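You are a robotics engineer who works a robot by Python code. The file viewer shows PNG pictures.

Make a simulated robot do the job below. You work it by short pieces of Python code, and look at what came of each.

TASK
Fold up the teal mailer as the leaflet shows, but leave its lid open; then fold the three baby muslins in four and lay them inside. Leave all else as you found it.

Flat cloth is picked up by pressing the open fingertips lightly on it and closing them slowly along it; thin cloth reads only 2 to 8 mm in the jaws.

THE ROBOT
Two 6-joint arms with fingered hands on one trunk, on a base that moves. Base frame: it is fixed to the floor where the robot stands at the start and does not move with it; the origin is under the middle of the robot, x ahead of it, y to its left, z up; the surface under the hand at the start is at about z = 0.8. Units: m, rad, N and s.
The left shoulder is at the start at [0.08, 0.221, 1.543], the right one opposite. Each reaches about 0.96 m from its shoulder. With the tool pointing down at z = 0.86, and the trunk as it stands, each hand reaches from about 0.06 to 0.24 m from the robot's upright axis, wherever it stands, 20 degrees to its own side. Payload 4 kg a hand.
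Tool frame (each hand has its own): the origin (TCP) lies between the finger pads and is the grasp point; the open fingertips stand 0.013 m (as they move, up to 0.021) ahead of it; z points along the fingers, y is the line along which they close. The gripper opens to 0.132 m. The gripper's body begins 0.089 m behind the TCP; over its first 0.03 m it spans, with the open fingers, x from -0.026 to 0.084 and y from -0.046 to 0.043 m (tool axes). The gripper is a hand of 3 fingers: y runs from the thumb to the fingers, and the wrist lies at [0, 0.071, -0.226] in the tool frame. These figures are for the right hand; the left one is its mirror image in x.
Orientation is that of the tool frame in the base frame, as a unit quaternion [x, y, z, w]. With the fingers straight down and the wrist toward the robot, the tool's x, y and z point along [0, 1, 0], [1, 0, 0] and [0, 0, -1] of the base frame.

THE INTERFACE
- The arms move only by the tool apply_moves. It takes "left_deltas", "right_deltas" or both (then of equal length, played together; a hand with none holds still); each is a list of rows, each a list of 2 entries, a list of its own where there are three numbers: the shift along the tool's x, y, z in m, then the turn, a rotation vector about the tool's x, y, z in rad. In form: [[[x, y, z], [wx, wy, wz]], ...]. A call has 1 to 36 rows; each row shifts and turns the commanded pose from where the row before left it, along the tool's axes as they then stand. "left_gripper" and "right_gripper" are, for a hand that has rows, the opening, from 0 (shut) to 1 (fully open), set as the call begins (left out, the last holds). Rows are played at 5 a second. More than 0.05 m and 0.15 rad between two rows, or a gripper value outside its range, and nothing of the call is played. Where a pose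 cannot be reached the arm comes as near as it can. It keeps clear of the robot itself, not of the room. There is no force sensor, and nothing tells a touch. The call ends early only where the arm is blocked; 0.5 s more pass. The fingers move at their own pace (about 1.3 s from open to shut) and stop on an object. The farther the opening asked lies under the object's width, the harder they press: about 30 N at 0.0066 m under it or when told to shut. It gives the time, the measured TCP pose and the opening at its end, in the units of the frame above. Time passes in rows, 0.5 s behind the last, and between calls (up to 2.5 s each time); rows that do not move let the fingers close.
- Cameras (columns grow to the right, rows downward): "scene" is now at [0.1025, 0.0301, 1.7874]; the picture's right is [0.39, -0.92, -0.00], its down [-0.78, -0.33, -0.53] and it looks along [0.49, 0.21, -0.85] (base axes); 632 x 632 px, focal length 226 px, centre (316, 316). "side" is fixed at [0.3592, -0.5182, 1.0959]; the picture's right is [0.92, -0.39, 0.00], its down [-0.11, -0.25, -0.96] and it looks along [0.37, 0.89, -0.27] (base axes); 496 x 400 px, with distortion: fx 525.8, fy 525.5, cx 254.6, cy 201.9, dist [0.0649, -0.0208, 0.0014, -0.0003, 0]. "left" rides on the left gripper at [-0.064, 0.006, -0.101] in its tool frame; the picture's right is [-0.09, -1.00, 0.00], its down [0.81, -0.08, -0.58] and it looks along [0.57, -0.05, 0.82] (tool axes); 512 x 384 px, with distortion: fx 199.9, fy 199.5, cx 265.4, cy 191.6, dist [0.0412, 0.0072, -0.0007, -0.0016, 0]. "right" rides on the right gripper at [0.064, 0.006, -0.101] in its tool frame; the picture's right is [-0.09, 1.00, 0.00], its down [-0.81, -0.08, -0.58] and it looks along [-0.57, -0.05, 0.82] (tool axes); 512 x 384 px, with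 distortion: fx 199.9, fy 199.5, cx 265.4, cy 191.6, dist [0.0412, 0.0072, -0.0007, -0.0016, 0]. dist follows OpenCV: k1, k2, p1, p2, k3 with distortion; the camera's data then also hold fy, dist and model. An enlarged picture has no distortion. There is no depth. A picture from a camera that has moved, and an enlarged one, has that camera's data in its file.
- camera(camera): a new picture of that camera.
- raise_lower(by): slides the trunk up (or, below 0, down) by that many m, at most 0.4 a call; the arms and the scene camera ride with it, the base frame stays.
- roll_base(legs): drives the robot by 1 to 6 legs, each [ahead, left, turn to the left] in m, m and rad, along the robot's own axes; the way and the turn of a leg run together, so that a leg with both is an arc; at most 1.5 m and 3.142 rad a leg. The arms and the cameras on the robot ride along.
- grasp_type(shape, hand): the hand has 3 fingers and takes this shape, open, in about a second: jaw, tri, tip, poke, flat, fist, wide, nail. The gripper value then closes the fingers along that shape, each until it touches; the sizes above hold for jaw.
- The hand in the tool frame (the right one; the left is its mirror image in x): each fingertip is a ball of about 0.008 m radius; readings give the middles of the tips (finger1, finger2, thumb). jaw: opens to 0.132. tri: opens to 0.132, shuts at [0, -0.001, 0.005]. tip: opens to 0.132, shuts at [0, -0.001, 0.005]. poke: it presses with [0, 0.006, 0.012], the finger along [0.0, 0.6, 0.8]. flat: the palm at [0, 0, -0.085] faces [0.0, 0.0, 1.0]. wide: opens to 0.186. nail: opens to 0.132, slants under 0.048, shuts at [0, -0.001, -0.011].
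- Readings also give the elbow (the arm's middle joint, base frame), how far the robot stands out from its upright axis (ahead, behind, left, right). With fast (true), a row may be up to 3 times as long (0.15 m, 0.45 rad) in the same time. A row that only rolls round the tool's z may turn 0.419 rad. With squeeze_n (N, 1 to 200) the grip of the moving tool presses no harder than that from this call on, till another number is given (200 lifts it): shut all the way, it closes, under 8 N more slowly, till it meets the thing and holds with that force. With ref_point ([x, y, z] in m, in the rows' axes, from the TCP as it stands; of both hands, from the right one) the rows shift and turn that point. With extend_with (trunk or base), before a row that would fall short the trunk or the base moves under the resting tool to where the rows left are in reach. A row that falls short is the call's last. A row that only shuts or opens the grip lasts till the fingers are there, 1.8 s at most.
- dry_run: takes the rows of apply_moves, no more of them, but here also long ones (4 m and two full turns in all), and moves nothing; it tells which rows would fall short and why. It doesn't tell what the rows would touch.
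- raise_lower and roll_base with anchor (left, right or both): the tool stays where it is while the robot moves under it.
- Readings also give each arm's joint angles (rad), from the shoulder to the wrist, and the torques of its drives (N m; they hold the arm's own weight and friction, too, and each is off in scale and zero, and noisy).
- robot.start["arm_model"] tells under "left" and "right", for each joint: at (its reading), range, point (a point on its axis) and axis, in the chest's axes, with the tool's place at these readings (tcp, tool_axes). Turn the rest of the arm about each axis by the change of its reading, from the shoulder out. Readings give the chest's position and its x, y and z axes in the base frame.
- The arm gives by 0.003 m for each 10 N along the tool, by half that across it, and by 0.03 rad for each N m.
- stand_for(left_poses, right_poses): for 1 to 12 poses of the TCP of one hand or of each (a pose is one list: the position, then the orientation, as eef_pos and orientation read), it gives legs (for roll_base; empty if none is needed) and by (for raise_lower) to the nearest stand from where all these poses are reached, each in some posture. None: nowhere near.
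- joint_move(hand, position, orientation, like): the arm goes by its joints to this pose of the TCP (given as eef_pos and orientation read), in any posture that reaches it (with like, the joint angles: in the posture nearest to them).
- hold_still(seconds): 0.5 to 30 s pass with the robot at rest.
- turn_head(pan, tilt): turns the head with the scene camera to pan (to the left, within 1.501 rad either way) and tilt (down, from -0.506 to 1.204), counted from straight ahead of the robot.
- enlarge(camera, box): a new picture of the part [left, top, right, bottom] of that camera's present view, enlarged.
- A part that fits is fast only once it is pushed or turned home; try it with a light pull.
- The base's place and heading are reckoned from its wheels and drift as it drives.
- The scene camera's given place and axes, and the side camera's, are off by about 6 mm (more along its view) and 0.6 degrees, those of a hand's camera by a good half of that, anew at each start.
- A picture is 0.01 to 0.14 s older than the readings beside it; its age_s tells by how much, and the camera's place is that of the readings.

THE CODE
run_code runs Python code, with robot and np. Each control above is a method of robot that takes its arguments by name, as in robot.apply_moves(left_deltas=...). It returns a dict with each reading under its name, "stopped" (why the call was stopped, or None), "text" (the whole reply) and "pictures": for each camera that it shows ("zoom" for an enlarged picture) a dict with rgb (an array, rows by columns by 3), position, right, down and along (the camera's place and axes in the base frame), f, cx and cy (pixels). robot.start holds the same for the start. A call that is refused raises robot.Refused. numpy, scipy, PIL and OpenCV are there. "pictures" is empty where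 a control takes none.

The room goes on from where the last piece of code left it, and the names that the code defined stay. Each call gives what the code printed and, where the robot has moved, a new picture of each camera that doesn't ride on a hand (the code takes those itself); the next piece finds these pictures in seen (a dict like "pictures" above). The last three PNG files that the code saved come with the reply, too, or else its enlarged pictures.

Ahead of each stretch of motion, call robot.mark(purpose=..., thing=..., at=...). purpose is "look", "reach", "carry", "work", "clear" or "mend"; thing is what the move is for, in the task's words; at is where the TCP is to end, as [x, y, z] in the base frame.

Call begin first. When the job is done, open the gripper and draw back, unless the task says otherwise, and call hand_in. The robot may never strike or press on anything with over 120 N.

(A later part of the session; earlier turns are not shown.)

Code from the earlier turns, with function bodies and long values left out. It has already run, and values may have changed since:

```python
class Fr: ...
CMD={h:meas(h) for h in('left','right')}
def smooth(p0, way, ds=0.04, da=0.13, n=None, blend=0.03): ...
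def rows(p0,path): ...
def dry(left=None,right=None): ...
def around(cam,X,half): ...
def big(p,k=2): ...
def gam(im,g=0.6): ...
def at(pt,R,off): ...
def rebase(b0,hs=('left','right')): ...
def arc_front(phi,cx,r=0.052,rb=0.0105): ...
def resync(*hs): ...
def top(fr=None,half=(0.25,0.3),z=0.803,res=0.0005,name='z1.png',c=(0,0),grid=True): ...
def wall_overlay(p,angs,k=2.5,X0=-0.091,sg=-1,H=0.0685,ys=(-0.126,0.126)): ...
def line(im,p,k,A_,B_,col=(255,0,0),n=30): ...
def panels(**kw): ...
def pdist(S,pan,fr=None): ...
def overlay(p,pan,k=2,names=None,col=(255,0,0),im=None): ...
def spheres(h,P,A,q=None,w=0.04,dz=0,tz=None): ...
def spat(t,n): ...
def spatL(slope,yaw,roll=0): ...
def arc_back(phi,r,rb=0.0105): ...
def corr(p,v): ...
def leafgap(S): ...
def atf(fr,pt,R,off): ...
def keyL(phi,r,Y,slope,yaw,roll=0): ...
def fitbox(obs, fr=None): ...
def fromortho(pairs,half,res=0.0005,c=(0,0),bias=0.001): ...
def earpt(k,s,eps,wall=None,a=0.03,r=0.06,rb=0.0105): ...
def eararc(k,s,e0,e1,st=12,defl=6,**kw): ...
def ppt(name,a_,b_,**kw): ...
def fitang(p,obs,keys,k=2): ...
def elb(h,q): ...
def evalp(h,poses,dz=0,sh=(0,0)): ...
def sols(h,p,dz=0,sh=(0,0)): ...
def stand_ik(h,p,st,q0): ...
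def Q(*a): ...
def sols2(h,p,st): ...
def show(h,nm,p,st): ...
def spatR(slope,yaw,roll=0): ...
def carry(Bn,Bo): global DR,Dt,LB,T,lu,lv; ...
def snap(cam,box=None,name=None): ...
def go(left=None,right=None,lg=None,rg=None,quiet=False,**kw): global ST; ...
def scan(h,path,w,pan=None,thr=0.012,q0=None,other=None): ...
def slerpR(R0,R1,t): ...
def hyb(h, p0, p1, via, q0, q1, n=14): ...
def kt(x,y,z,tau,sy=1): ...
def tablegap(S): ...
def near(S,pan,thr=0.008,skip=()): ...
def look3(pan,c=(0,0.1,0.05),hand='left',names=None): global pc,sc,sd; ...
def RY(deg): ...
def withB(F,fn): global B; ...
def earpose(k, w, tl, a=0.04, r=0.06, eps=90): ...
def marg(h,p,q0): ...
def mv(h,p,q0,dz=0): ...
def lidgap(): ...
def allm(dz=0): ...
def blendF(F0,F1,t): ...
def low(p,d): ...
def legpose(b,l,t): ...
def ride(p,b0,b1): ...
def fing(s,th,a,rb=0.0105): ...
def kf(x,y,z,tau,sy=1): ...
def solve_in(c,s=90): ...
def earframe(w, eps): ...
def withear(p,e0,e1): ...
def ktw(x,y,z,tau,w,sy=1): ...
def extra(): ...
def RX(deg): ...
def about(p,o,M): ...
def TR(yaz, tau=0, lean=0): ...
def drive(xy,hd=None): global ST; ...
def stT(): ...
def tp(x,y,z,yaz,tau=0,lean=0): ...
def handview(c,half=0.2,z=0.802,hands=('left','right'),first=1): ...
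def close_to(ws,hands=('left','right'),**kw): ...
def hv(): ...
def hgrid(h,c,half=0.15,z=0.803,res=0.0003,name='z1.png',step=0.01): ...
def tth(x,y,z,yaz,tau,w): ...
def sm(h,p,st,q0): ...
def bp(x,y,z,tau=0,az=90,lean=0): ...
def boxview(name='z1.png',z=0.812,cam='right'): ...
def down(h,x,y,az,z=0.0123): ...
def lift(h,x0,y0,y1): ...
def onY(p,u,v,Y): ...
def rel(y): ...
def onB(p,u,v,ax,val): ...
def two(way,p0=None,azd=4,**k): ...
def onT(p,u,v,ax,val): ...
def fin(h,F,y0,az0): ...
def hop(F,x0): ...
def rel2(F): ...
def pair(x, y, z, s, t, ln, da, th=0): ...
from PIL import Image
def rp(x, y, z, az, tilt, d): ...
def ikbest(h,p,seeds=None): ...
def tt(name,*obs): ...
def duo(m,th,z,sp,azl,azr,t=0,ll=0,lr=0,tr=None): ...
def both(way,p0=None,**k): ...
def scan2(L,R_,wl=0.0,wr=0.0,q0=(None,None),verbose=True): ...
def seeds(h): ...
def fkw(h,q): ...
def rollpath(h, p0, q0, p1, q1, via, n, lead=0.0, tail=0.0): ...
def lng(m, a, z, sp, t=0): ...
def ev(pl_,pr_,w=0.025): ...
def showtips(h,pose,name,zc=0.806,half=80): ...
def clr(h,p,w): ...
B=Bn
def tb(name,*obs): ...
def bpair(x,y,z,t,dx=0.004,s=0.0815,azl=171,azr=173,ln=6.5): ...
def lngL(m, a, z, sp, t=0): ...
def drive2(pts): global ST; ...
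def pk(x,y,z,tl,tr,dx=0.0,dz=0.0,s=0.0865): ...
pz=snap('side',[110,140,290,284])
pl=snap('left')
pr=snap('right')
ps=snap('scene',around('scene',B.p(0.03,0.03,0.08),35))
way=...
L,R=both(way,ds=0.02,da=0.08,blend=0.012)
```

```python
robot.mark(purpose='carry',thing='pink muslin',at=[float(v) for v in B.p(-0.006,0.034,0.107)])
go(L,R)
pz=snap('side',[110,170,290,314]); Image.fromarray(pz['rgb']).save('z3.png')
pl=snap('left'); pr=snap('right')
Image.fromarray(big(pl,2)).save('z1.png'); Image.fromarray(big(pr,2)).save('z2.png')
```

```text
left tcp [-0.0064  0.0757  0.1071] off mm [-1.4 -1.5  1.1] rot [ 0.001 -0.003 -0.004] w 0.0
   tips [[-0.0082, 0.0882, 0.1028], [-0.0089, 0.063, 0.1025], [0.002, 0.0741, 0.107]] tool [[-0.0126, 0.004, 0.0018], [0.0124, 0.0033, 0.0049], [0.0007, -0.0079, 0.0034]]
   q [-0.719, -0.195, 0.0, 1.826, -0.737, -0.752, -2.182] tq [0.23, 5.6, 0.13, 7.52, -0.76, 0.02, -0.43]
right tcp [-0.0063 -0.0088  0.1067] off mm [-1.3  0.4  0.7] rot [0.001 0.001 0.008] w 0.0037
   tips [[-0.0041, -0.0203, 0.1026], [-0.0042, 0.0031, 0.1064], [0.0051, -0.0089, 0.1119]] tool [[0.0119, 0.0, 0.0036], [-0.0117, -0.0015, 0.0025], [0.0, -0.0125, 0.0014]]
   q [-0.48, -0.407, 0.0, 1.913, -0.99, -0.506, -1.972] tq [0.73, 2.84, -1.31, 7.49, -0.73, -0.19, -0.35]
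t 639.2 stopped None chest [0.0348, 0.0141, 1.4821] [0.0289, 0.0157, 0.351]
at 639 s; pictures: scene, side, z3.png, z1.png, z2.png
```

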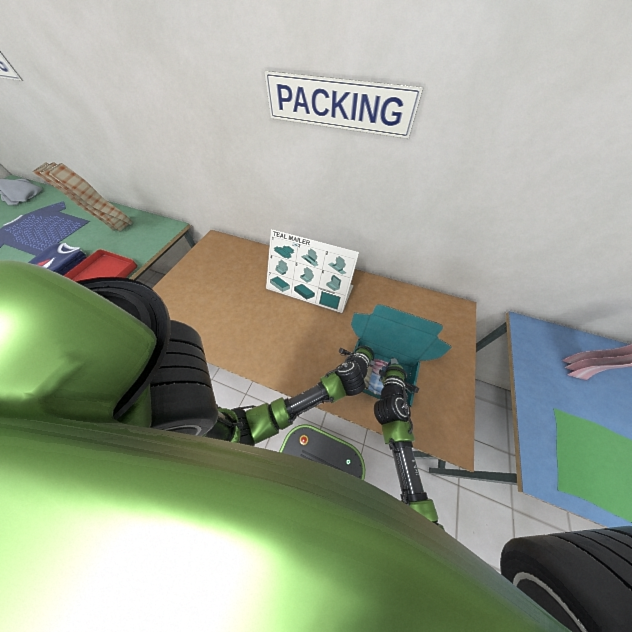

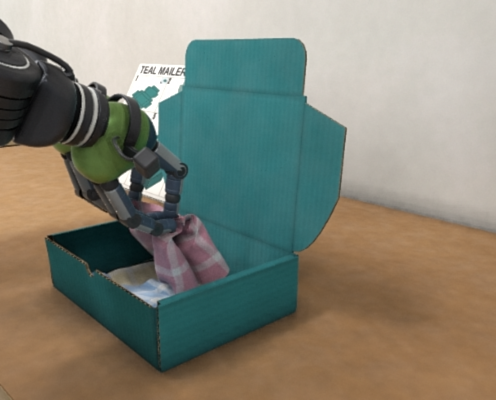

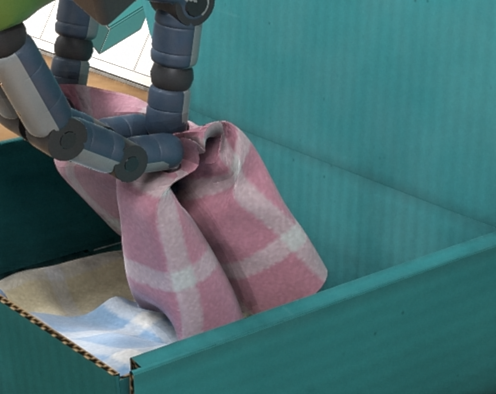

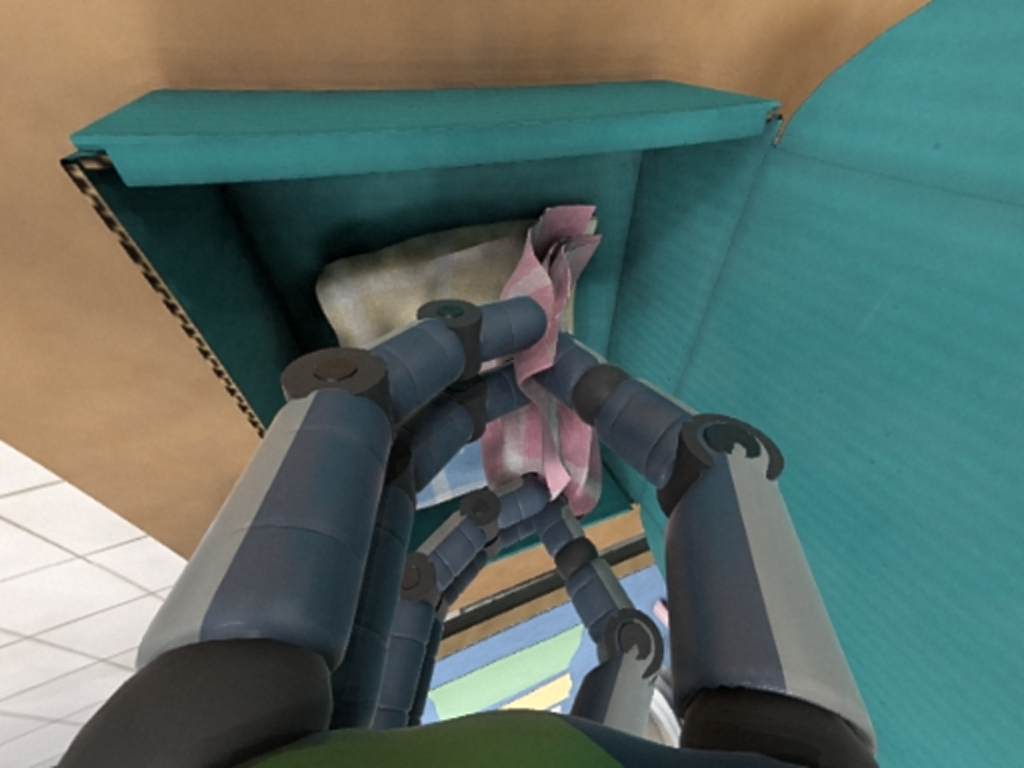

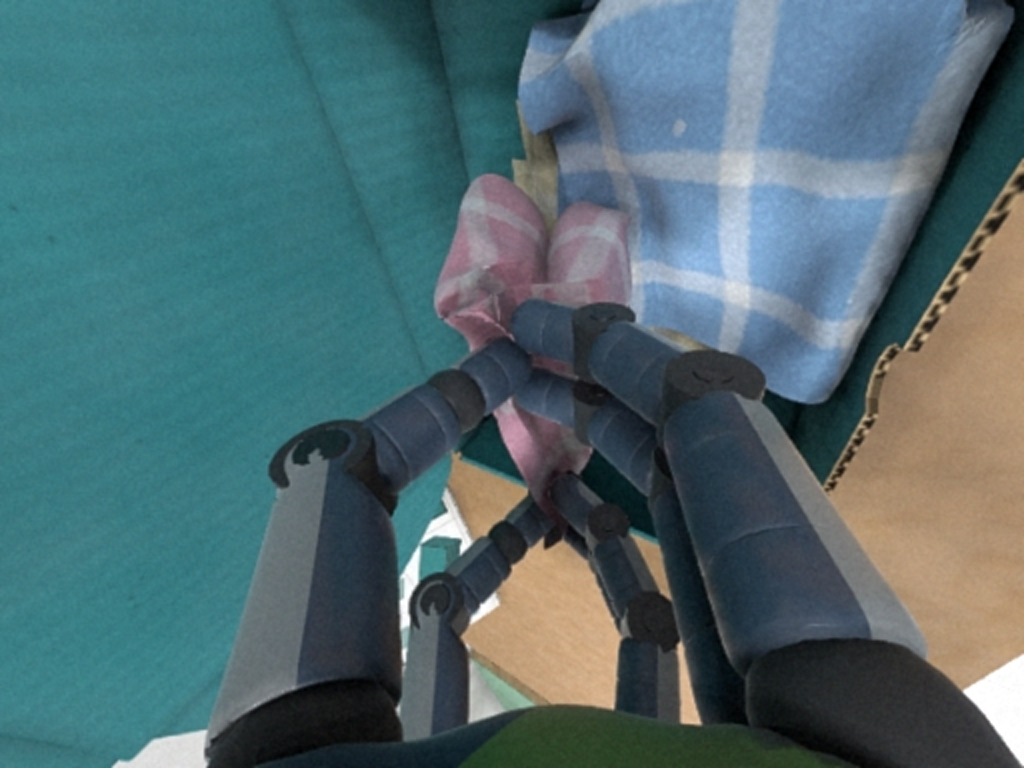

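```python
way=[pk(-0.03,0.034,0.094,-17,-22),pk(-0.047,0.034,0.080,-12,-13)]
L,R=both(way,ds=0.02,da=0.08,blend=0.012)
cl=min(clr('left',p,0.0) for p in L); cr=min(clr('right',p,0.004) for p in R); print(len(L),cl,cr)
for x,z,t in [(-0.047,0.08,-12),(-0.047,0.07,-8),(-0.05,0.065,-5),(-0.042,0.065,-8)]:
    a,b=pk(x,0.034,z,t,t); print(x,z,t,[ (w,clr('left',a,w),clr('right',b,w)) for w in (0.004,0.032)])
assert min(cl[0],cr[0])>0.005
robot.mark(purpose='carry',thing='pink muslin',at=[float(v) for v in B.p(-0.047,0.034,0.08)])
go(L,R)
pz=snap('side',[80,180,260,324]); Image.fromarray(pz['rgb']).save('z3.png')
pl=snap('left'); pr=snap('right')
Image.fromarray(big(pl,2)).save('z1.png'); Image.fromarray(big(pr,2)).save('z2.png')
```

```text
5 (0.018502252432035897, 'f') (0.015788648243787784, 'f')
-0.047 0.08 -12 [(0.004, (0.017187866098564035, 'f'), (0.01635589002090166, 'f')), (0.032, (0.008926448983280275, 'f'), (0.008037903483038395, 'f'))]
-0.047 0.07 -8 [(0.004, (0.012433358040427833, 'f'), (0.011741069455465294, 'f')), (0.032, (0.004759237304284248, 'f'), (0.004178466154330866, 'f'))]
-0.05 0.065 -5 [(0.004, (0.008937488838461027, 'f'), (0.008042448115323307, 'f')), (0.032, (0.0011162816484154392, 'f'), (0.0007236442308849816, 'f'))]
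-0.042 0.065 -8 [(0.004, (0.011825078387143008, 'f'), (0.01083538825378905, 'f')), (0.032, (0.004840060552861489, 'f'), (0.0037634715759371057, 'f'))]
left tcp [-0.0471  0.0756  0.0804] off mm [-1.1 -1.7  1.4] rot [ 0.001  0.001 -0.   ] w 0.0
   tips [[-0.0497, 0.0882, 0.0766], [-0.0504, 0.063, 0.0761], [-0.0388, 0.0741, 0.0788]] tool [[-0.0126, 0.004, 0.0018], [0.0124, 0.0033, 0.0049], [0.0007, -0.0079, 0.0034]]
   q [-0.742, -0.204, 0.0, 1.824, -0.579, -0.874, -2.258] tq [0.47, 5.65, 0.21, 7.07, -0.82, -0.12, -0.51]
right tcp [-0.0472 -0.0091  0.0802] off mm [-1.2  0.2  1.2] rot [ 0.    -0.004  0.003] w 0.0037
   tips [[-0.0464, -0.0206, 0.0756], [-0.0452, 0.0028, 0.0793], [-0.0347, -0.0092, 0.0817]] tool [[0.0119, 0.0, 0.0036], [-0.0117, -0.0015, 0.0025], [0.0, -0.0125, 0.0014]]
   q [-0.447, -0.38, 0.0, 1.955, -0.482, -0.738, -2.409] tq [0.53, 2.69, -1.5, 7.08, -0.89, 0.07, -0.43]
t 640.7 stopped None chest [0.0349, 0.0142, 1.4821] [0.0289, 0.0157, 0.349]
at 641 s; pictures: scene, side, z3.png, z1.png, z2.png
```

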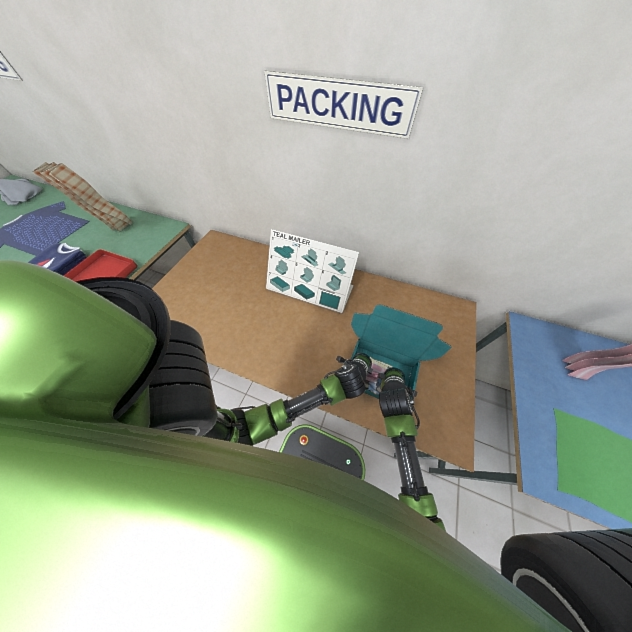

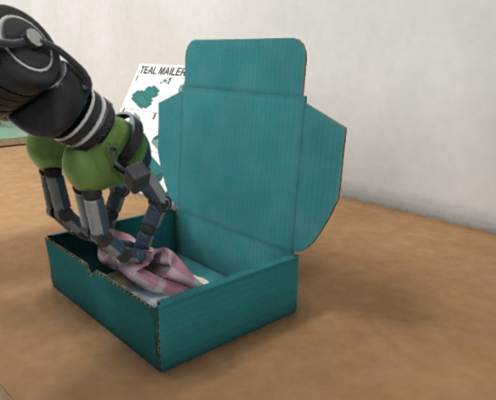

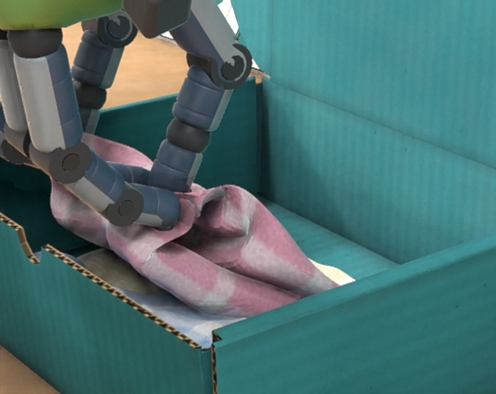

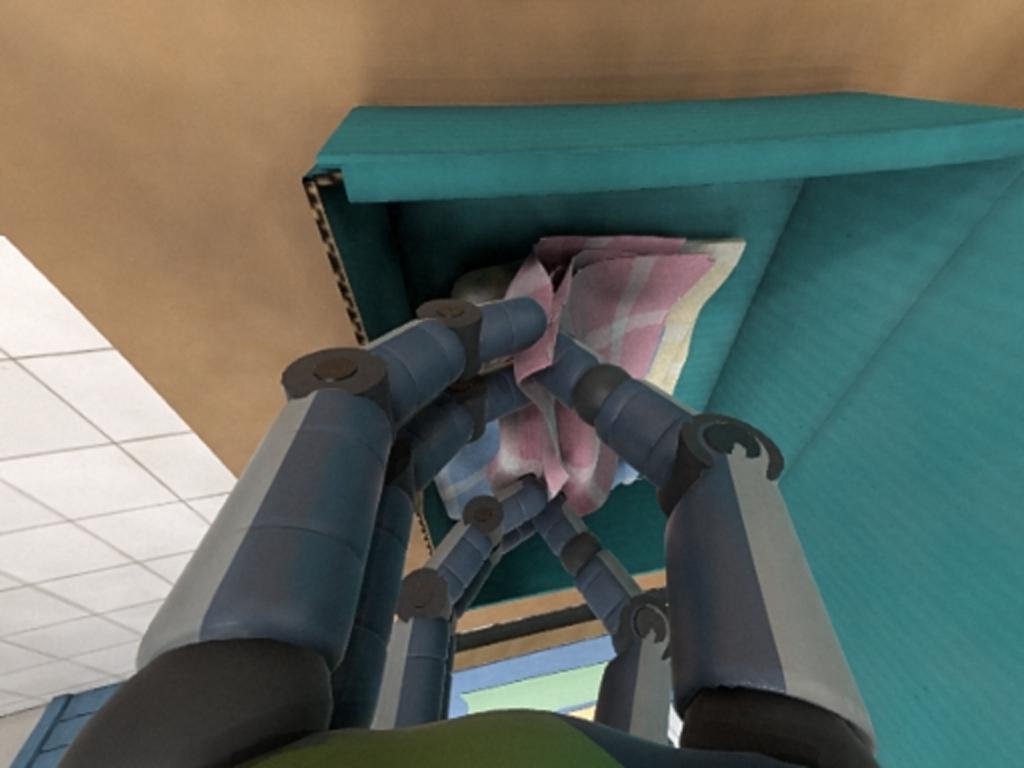

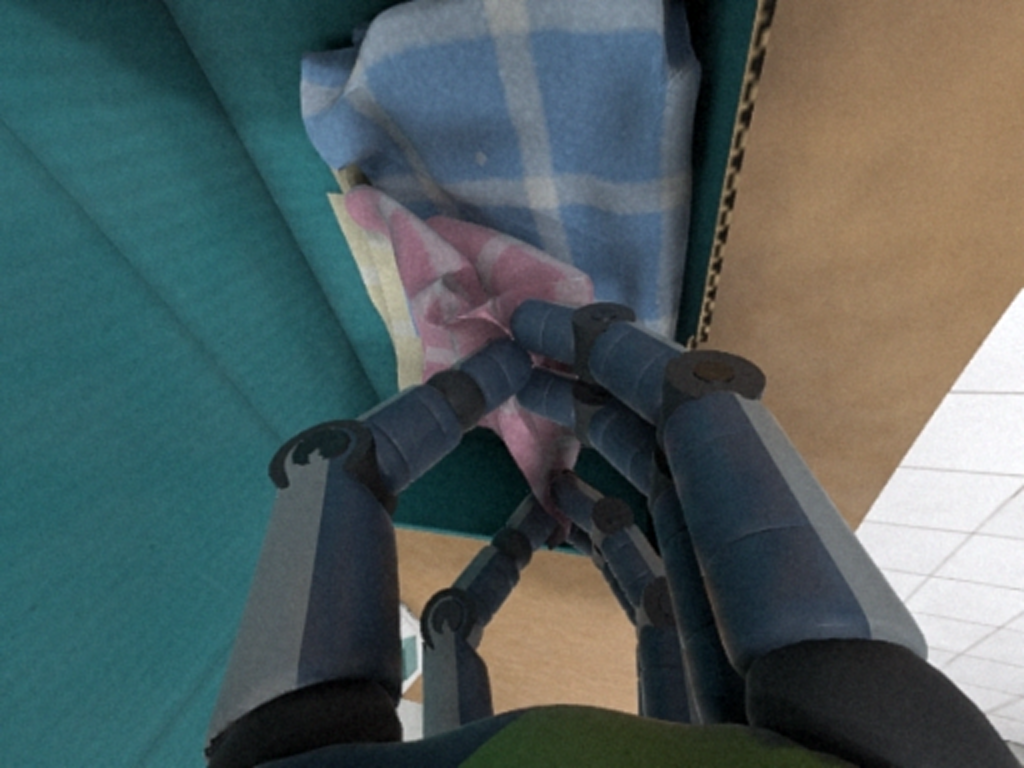

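```python
tb('far right',(pr,349/2,192/2),(pz,335,290))
print('near left',onB(pl,686/2,239/2,2,0.018),'far left',onB(pl,715/2,257/2,2,0.022),'yellow',onB(pl,745/2,241/2,2,0.012))
print('near right',onB(pr,425/2,220/2,2,0.028))
ps=snap('scene',around('scene',B.p(0.0,0.03,0.04),35)); Image.fromarray(ps['rgb']).save('z1.png')
Image.fromarray(snap('left',[220,90,400,225])['rgb']).save('z2.png')
Image.fromarray(snap('right',[150,60,330,195])['rgb']).save('z3.png')
```

```text
far right [ 0.0229 -0.0441  0.0278] [ 9.8 14.9]
near left [0.033 0.085 0.018] far left [0.047 0.078 0.022] yellow [0.068 0.079 0.012]
near right [ 0.003 -0.034  0.028]
at 641 s; pictures: z1.png, z2.png, z3.png
```

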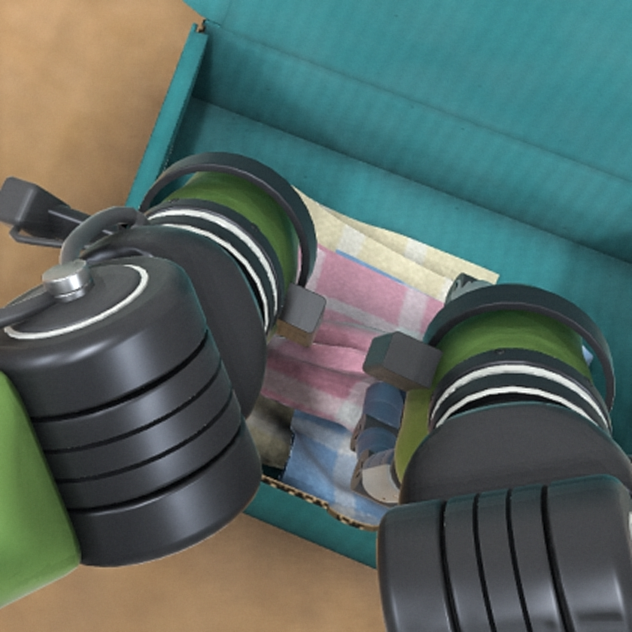

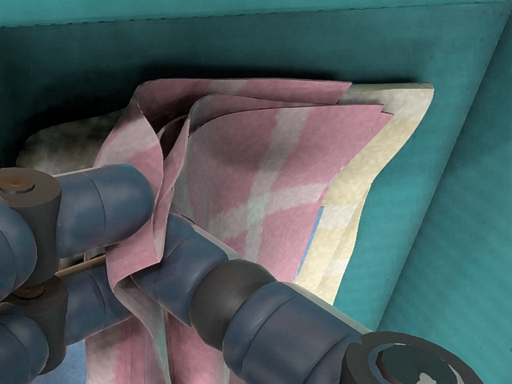

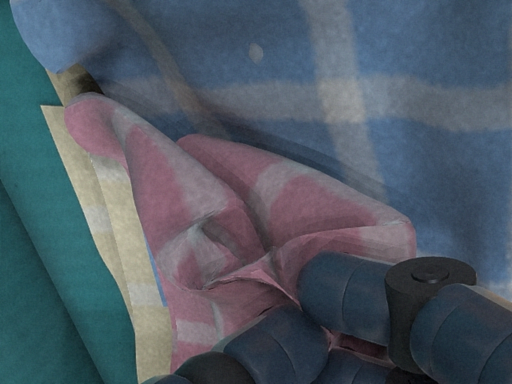

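```python
w=0.032/0.132
way=[pk(-0.047,0.034,0.12,-12,-13),pk(-0.035,0.034,0.175,-8,-8,s=0.10)]
L,R=both(way,ds=0.025,da=0.08,blend=0.012)
L=[CMD['left']]*3+L; R=[CMD['right']]*3+R
cl=min(clr('left',p,0.032) for p in L); cr=min(clr('right',p,0.032) for p in R); print(len(L),cl,cr)
assert min(cl[0],cr[0])>0.005
robot.mark(purpose='clear',thing='pink muslin',at=[float(v) for v in B.p(-0.035,0.034,0.175)])
go(L,R,lg=w,rg=w)
ps=snap('scene',around('scene',B.p(0.0,0.01,0.04),40)); Image.fromarray(ps['rgb']).save('z3.png')
pl=snap('left'); pr=snap('right')
Image.fromarray(big(pl,2)).save('z1.png'); Image.fromarray(big(pr,2)).save('z2.png')
```

```text
8 (0.008926448983280265, 'f') (0.007550154359802967, 'f')
left tcp [-0.0356  0.0832  0.1755] off mm [-1.6 -0.8  1.5] rot [ 0.002 -0.     0.001] w 0.0325
   tips [[-0.0575, 0.0962, 0.1659], [-0.0599, 0.0727, 0.1684], [-0.0103, 0.0818, 0.1746]] tool [[-0.0122, 0.0238, 0.0052], [0.0115, 0.0244, 0.0049], [-0.0005, -0.0249, 0.0044]]
   q [-0.672, -0.138, 0.0, 2.063, -0.389, -1.171, -2.515] tq [-0.77, 7.01, -0.1, 7.39, -0.31, 0.55, -0.18]
right tcp [-0.0351 -0.0153  0.1748] off mm [-1.1  0.7  0.8] rot [-0.002 -0.003 -0.001] w 0.0313
   tips [[-0.0582, -0.0259, 0.1656], [-0.0586, -0.0023, 0.1671], [-0.0094, -0.0155, 0.1738]] tool [[0.0117, 0.0239, 0.0048], [-0.0119, 0.0247, 0.0054], [0.0, -0.0253, 0.0047]]
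   q [-0.375, -0.295, 0.0, 2.196, -0.272, -1.098, -2.667] tq [-0.93, 5.13, -1.51, 7.44, -0.32, 0.75, -0.06]
t 644.4 stopped None chest [0.035, 0.0142, 1.4821] [0.0289, 0.0157, 0.349]
at 644 s; pictures: scene, side, z3.png, z1.png, z2.png
```

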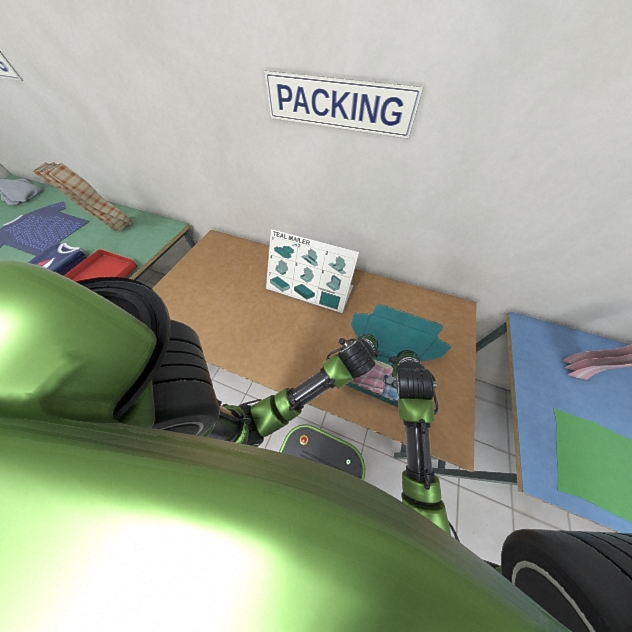

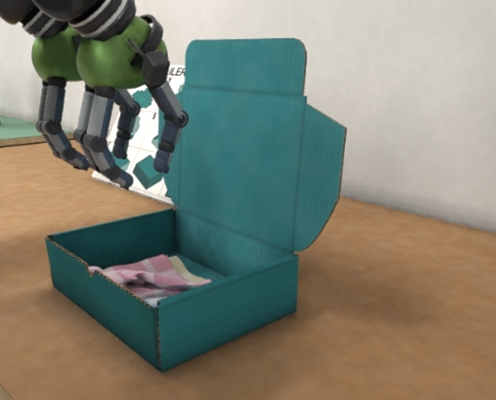

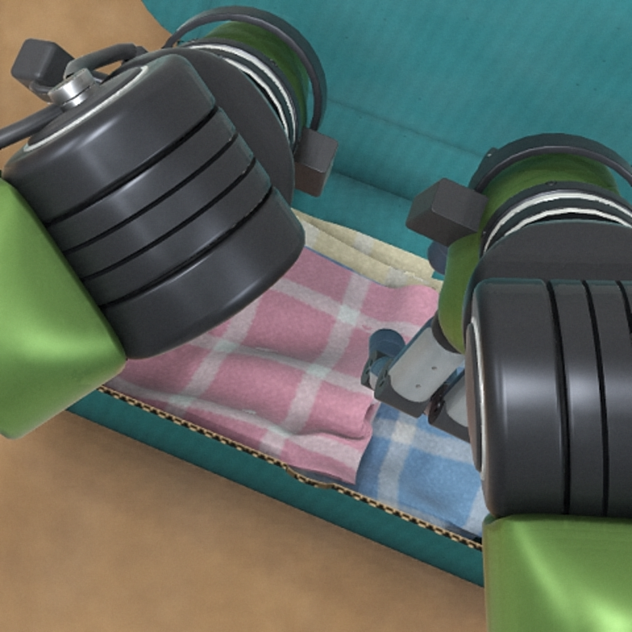

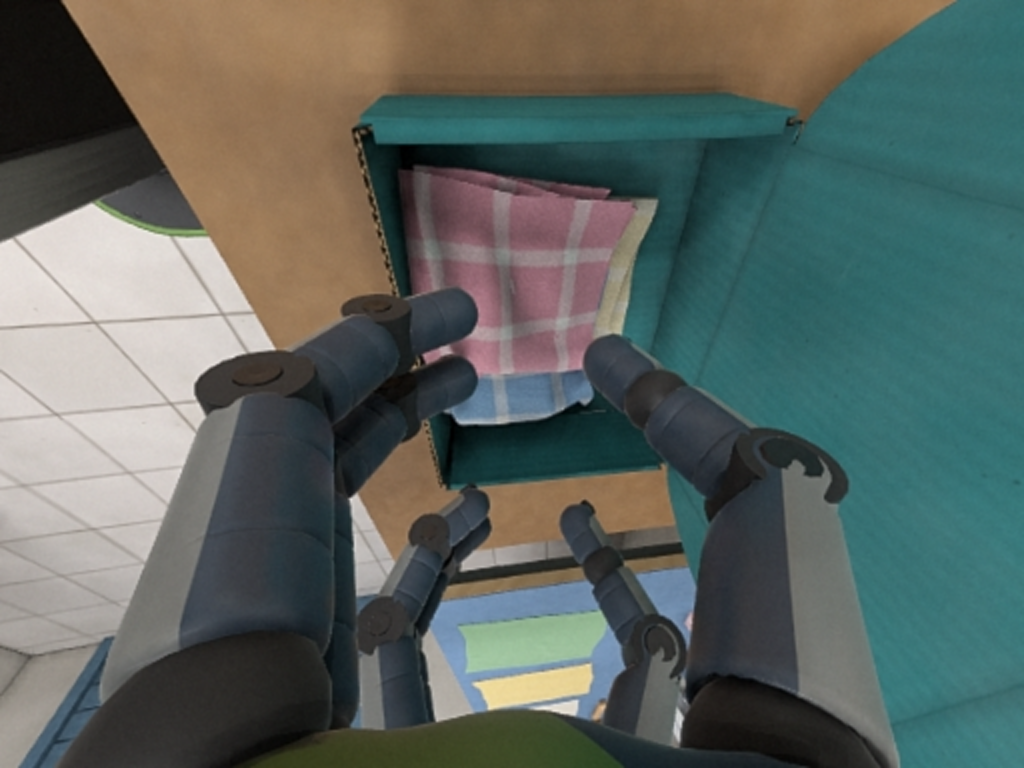

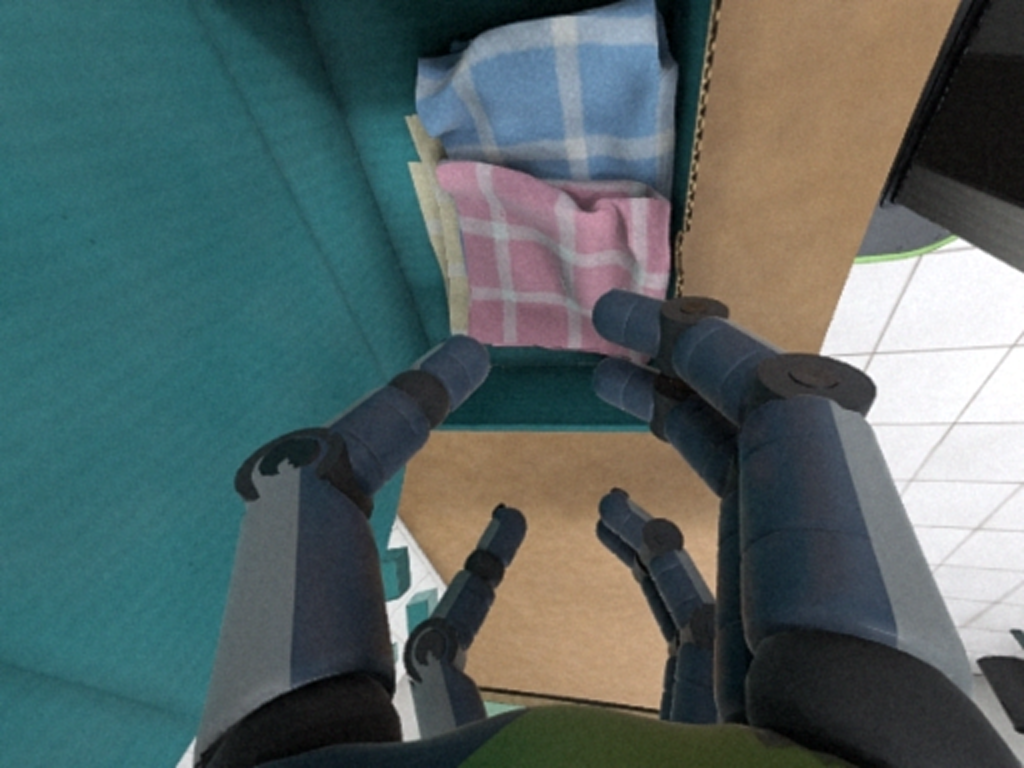

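```python
pl2=snap('left',[185,60,345,200]); Image.fromarray(pl2['rgb']).save('z1.png')
pr2=snap('right',[195,55,355,190]); Image.fromarray(gam(pr2['rgb'],0.8) if False else pr2['rgb']).save('z2.png')
pz=snap('side',[85,225,225,325]); Image.fromarray(pz['rgb']).save('z3.png')
print(pl2['rgb'].shape,pr2['rgb'].shape,pz['rgb'].shape)
```

```text
(384, 512, 3) (384, 512, 3) (394, 496, 3)
at 644 s; pictures: z1.png, z2.png, z3.png
```

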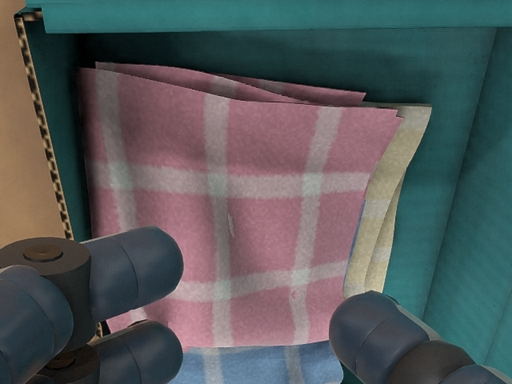

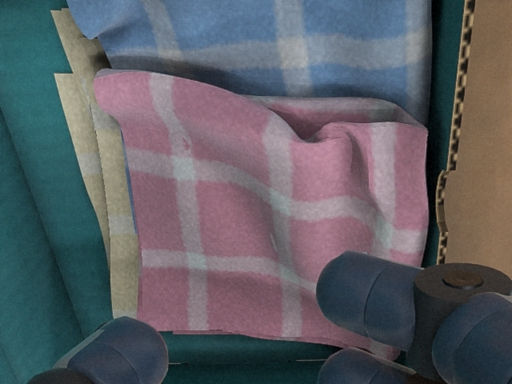

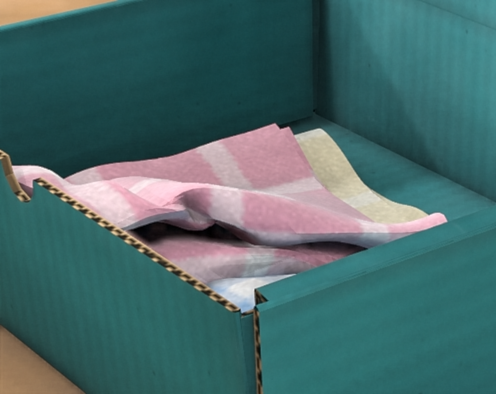

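```python
tb('kink',(pr2,330,135),(pz,192,193))
tb('top right corner',(pr2,97,74),(pz,446,218))
tb('top left corner',(pl2,403,118),(pz,290,127),(pr2,137,331))
tb('2nd left corner',(pl2,398,110),(pz,276,124))
tb('cross a',(pl2,313,183),(pr2,194,264))
tb('cross b',(pl2,221,181),(pr2,285,277))
tb('cross c',(pl2,302,277),(pr2,183,168))
tb('cross d',(pl2,222,289),(pr2,281,203))
tb('edge stripe mid',(pl2,222,347),(pr2,275,115))
tb('fold left corner',(pl2,80,69),(pr2,392,359))
tb('fold right corner',(pr2,427,129),(pl2,105,322))
print('bottom left',onB(pl2,364,93,2,0.016),onB(pl2,96,63,2,0.022))
print('bottom right edge',[onB(pr2,u,v,2,0.031) for u,v in((240,96),(380,99),(410,112))])
for i,c in enumerate(('left','right')):
    boxview('z%d.png'%(i+1),B.p(0,0,0.033)[2],c)
```

```text
kink [-0.055  -0.0208  0.055 ] [1.3 1.5]
top right corner [ 0.0334 -0.0406  0.026 ] [1.6 1.6]
top left corner [0.0484 0.0802 0.0218] [6.7 7.1 6.7]
2nd left corner [0.0459 0.0823 0.0213] [4.8 5.3]
cross a [0.0123 0.0475 0.018 ] [3.4 3.3]
cross b [-0.0324  0.0524  0.0249] [3.9 3.7]
cross c [ 0.0092 -0.0014  0.0236] [4.8 5.9]
cross d [-0.0342  0.0074  0.0448] [4.1 5. ]
edge stripe mid [-0.0344 -0.0264  0.0476] [3.3 4.8]
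fold left corner [-0.0851  0.0994  0.0285] [2.2 1.6]
fold right corner [-0.0905 -0.0143  0.0374] [0.4 0.2]
bottom left [0.033 0.087 0.016] [-0.079  0.1    0.022]
bottom right edge [array([-0.022, -0.03 ,  0.031]), array([-0.074, -0.024,  0.031]), array([-0.085, -0.019,  0.031])]
at 644 s; pictures: z1.png, z2.png
```

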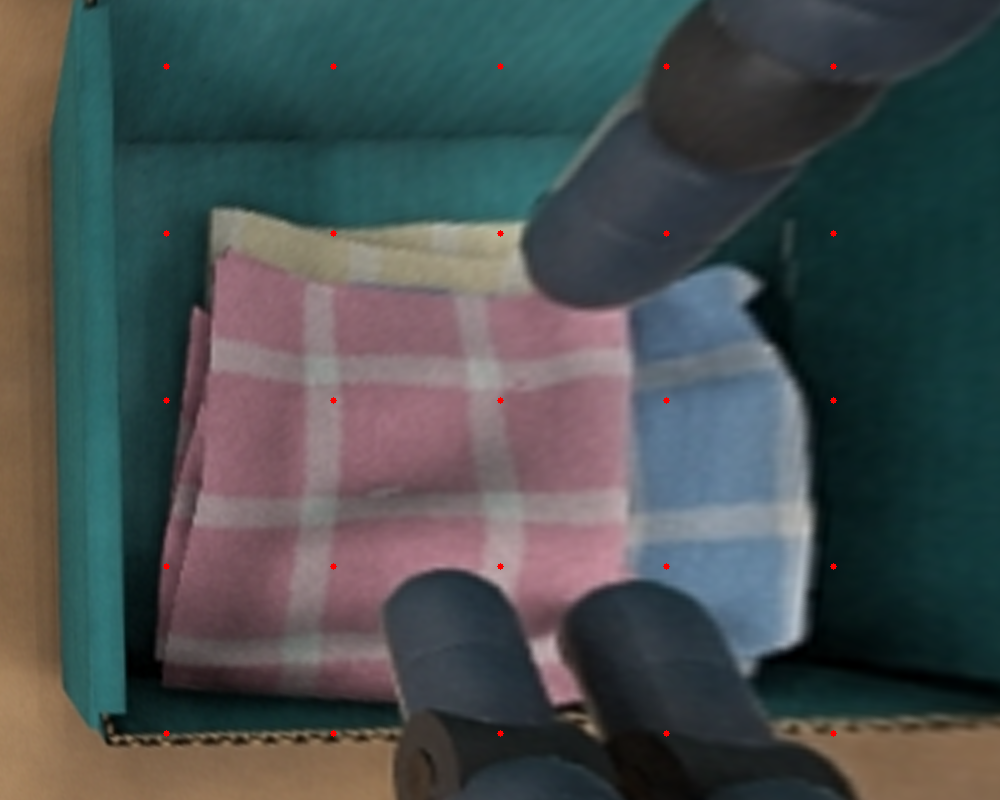

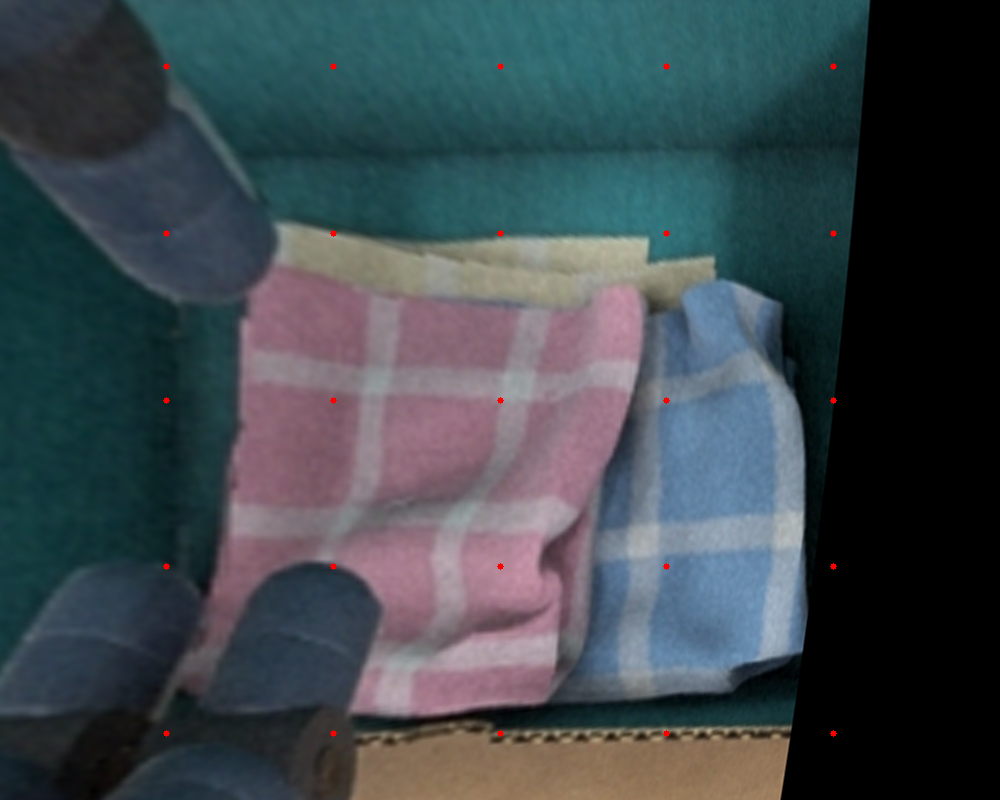

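```python
for x,z,t,w in [(-0.05,0.06,0,0),(-0.046,0.04,0,0),(-0.046,0.04,5,0),(-0.046,0.04,10,0),(-0.043,0.04,5,0),(-0.03,0.04,0,0.032),(-0.03,0.04,-8,0.032)]:
    print(x,z,t,w,clr('right',bp(x,-0.008,z,t,180,-3),w))
Rw=[bp(-0.049,-0.010,0.085,2,180,-3),bp(-0.050,-0.009,0.060,4,180,-2),bp(-0.044,-0.009,0.041,4,180,-2)]
Rp=smooth(CMD['right'],Rw,ds=0.025,da=0.08,blend=0.01)
Lp=smooth(CMD['left'],[bp(-0.10,0.19,0.27,-5,168,8)],ds=0.03,da=0.08)
print(len(Rp),len(Lp)); 
for p in Rp: print(B.inv(p[0]).round(3),clr('right',p,0.0))
print(min(clr('left',p,0.132) for p in Lp[2:]),[clr('left',p,0.08) for p in Lp[:3]])
dry(Lp,Rp)
```

```text
-0.05 0.06 0 0 (0.009510507696082814, 'f')
-0.046 0.04 0 0 (-9.952630805719906e-05, 'f')
-0.046 0.04 5 0 (0.004276558362570234, 'f')
-0.046 0.04 10 0 (0.008870593426098024, 'f')
-0.043 0.04 5 0 (0.006966411892867046, 'f')
-0.03 0.04 0 0.032 (0.00584497289509581, 'f')
-0.03 0.04 -8 0.032 (-0.0009463222199856667, 'f')
7 7
[-0.036 -0.015  0.163] (0.09117860949740936, 'f')
[-0.039 -0.014  0.14 ] (0.07106338168262147, 'f')
[-0.043 -0.012  0.118] (0.052390045522512696, 'f')
[-0.046 -0.011  0.096] (0.03547582932527105, 'f')
[-0.048 -0.01   0.073] (0.020821613850982558, 'f')
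[-0.046 -0.009  0.051] (0.00942076841748488, 'f')
[-0.043 -0.009  0.04 ] (0.005737142802923038, 'f')
(0.08548269412241805, 'dL') [(0.08151571406571068, 'lid'), (0.0931396935893072, 'lid'), (0.10553586328542719, 'lid')]
every row is in reach
left fingertips at the last pose, as now bent (base frame): [[0.321, 0.241, 1.062], [0.323, 0.218, 1.065], [0.37, 0.235, 1.069]]
right fingertips at the last pose, as now bent (base frame): [[0.443, 0.045, 0.837], [0.435, 0.067, 0.838], [0.486, 0.072, 0.834]]
at 644 s; pictures: scene, side
```

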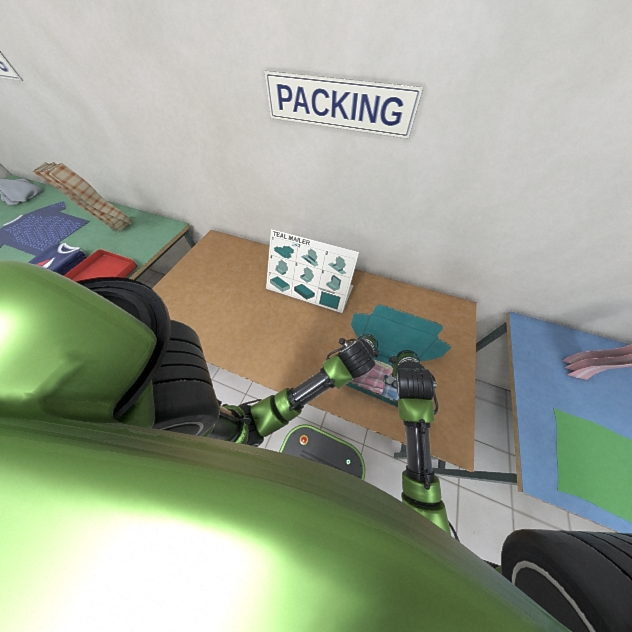

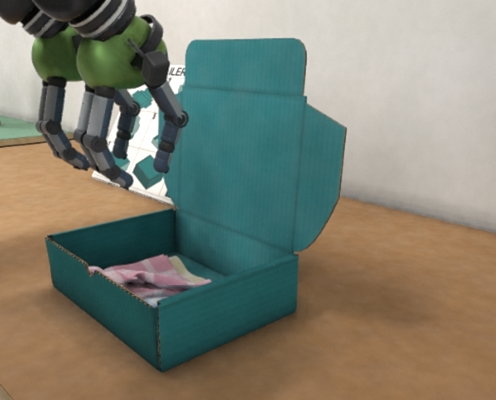

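```python
Rw=[bp(-0.048,-0.010,0.085,4,180,-3),bp(-0.049,-0.009,0.060,8,180,-2),bp(-0.041,-0.009,0.040,9,180,-2)]
Rp=smooth(CMD['right'],Rw,ds=0.022,da=0.08,blend=0.01)
Lp=smooth(CMD['left'],[bp(-0.10,0.19,0.27,-5,168,8)],ds=0.03,da=0.08)
c=min(clr('right',p,0.005) for p in Rp); print(c,len(Rp),len(Lp)); assert c[0]>0.006
n=max(len(Lp),len(Rp)); Lp=Lp+[Lp[-1]]*(n-len(Lp)); Rp=Rp+[Rp[-1]]*(n-len(Rp))
scan2(Lp,Rp,0.06,0.01,verbose=False)
print(robot.dry_run(left_deltas=rows(CMD['left'],Lp),right_deltas=rows(CMD['right'],Rp))['text'][:40])
robot.mark(purpose='work',thing='pink muslin',at=[float(v) for v in B.p(-0.041,-0.009,0.040)])
go(Lp,Rp,lg=1.0,rg=0.005/0.132)
pz=snap('side',[85,215,225,325]); Image.fromarray(pz['rgb']).save('z3.png')
pl=snap('left'); pr=snap('right')
Image.fromarray(big(pl,2)).save('z1.png'); Image.fromarray(big(pr,2)).save('z2.png')
```

```text
(0.011173500500744494, 'f') 8 7
left rows 8 err 0.0000 margin 0.00 jump 0.08 q end [-0.31 -0.3   2.5   0.05 -1.41 -3.  ]
right rows 8 err 0.0000 margin 0.29 jump 0.08 q end [-0.35 -0.13  1.71 -0.19 -1.07 -2.71]
6 [-0.044 -0.009  0.048] f:11(#14)   
7 [-0.04  -0.009  0.039] f:10(#15)   
every row is in reach
left fingertips at
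left tcp [-0.101   0.1894  0.2706] off mm [-2.  -0.6  1.6] rot [-0.001 -0.002  0.   ] w 0.1311
   tips [[-0.1697, 0.2162, 0.2569], [-0.1761, 0.1918, 0.2609], [-0.028, 0.173, 0.2736]] tool [[-0.0128, 0.0737, 0.0054], [0.0127, 0.0746, 0.0049], [0.0004, -0.0748, 0.0038]]
   q [-0.333, -0.311, 0.0, 2.522, 0.035, -1.414, -2.988] tq [-1.08, 3.87, 0.03, 6.51, -0.09, 0.58, -0.17]
right tcp [-0.0413 -0.0083  0.0399] off mm [-1.3  0.7  0.9] rot [-0.001  0.002 -0.001] w 0.0053
   tips [[-0.0523, -0.0209, 0.0368], [-0.0519, 0.004, 0.0361], [-0.0307, -0.0086, 0.0346]] tool [[0.0128, 0.0103, 0.0044], [-0.0121, 0.0098, 0.0058], [0.0004, -0.0113, 0.0035]]
   q [-0.353, -0.14, 0.0, 1.73, -0.19, -1.08, -2.702] tq [-0.12, 7.01, -1.34, 7.34, -0.14, 0.42, -0.16]
t 646.8 stopped None chest [0.0346, 0.0145, 1.4821] [0.0288, 0.0157, 0.351]
at 647 s; pictures: scene, side, z3.png, z1.png, z2.png
```

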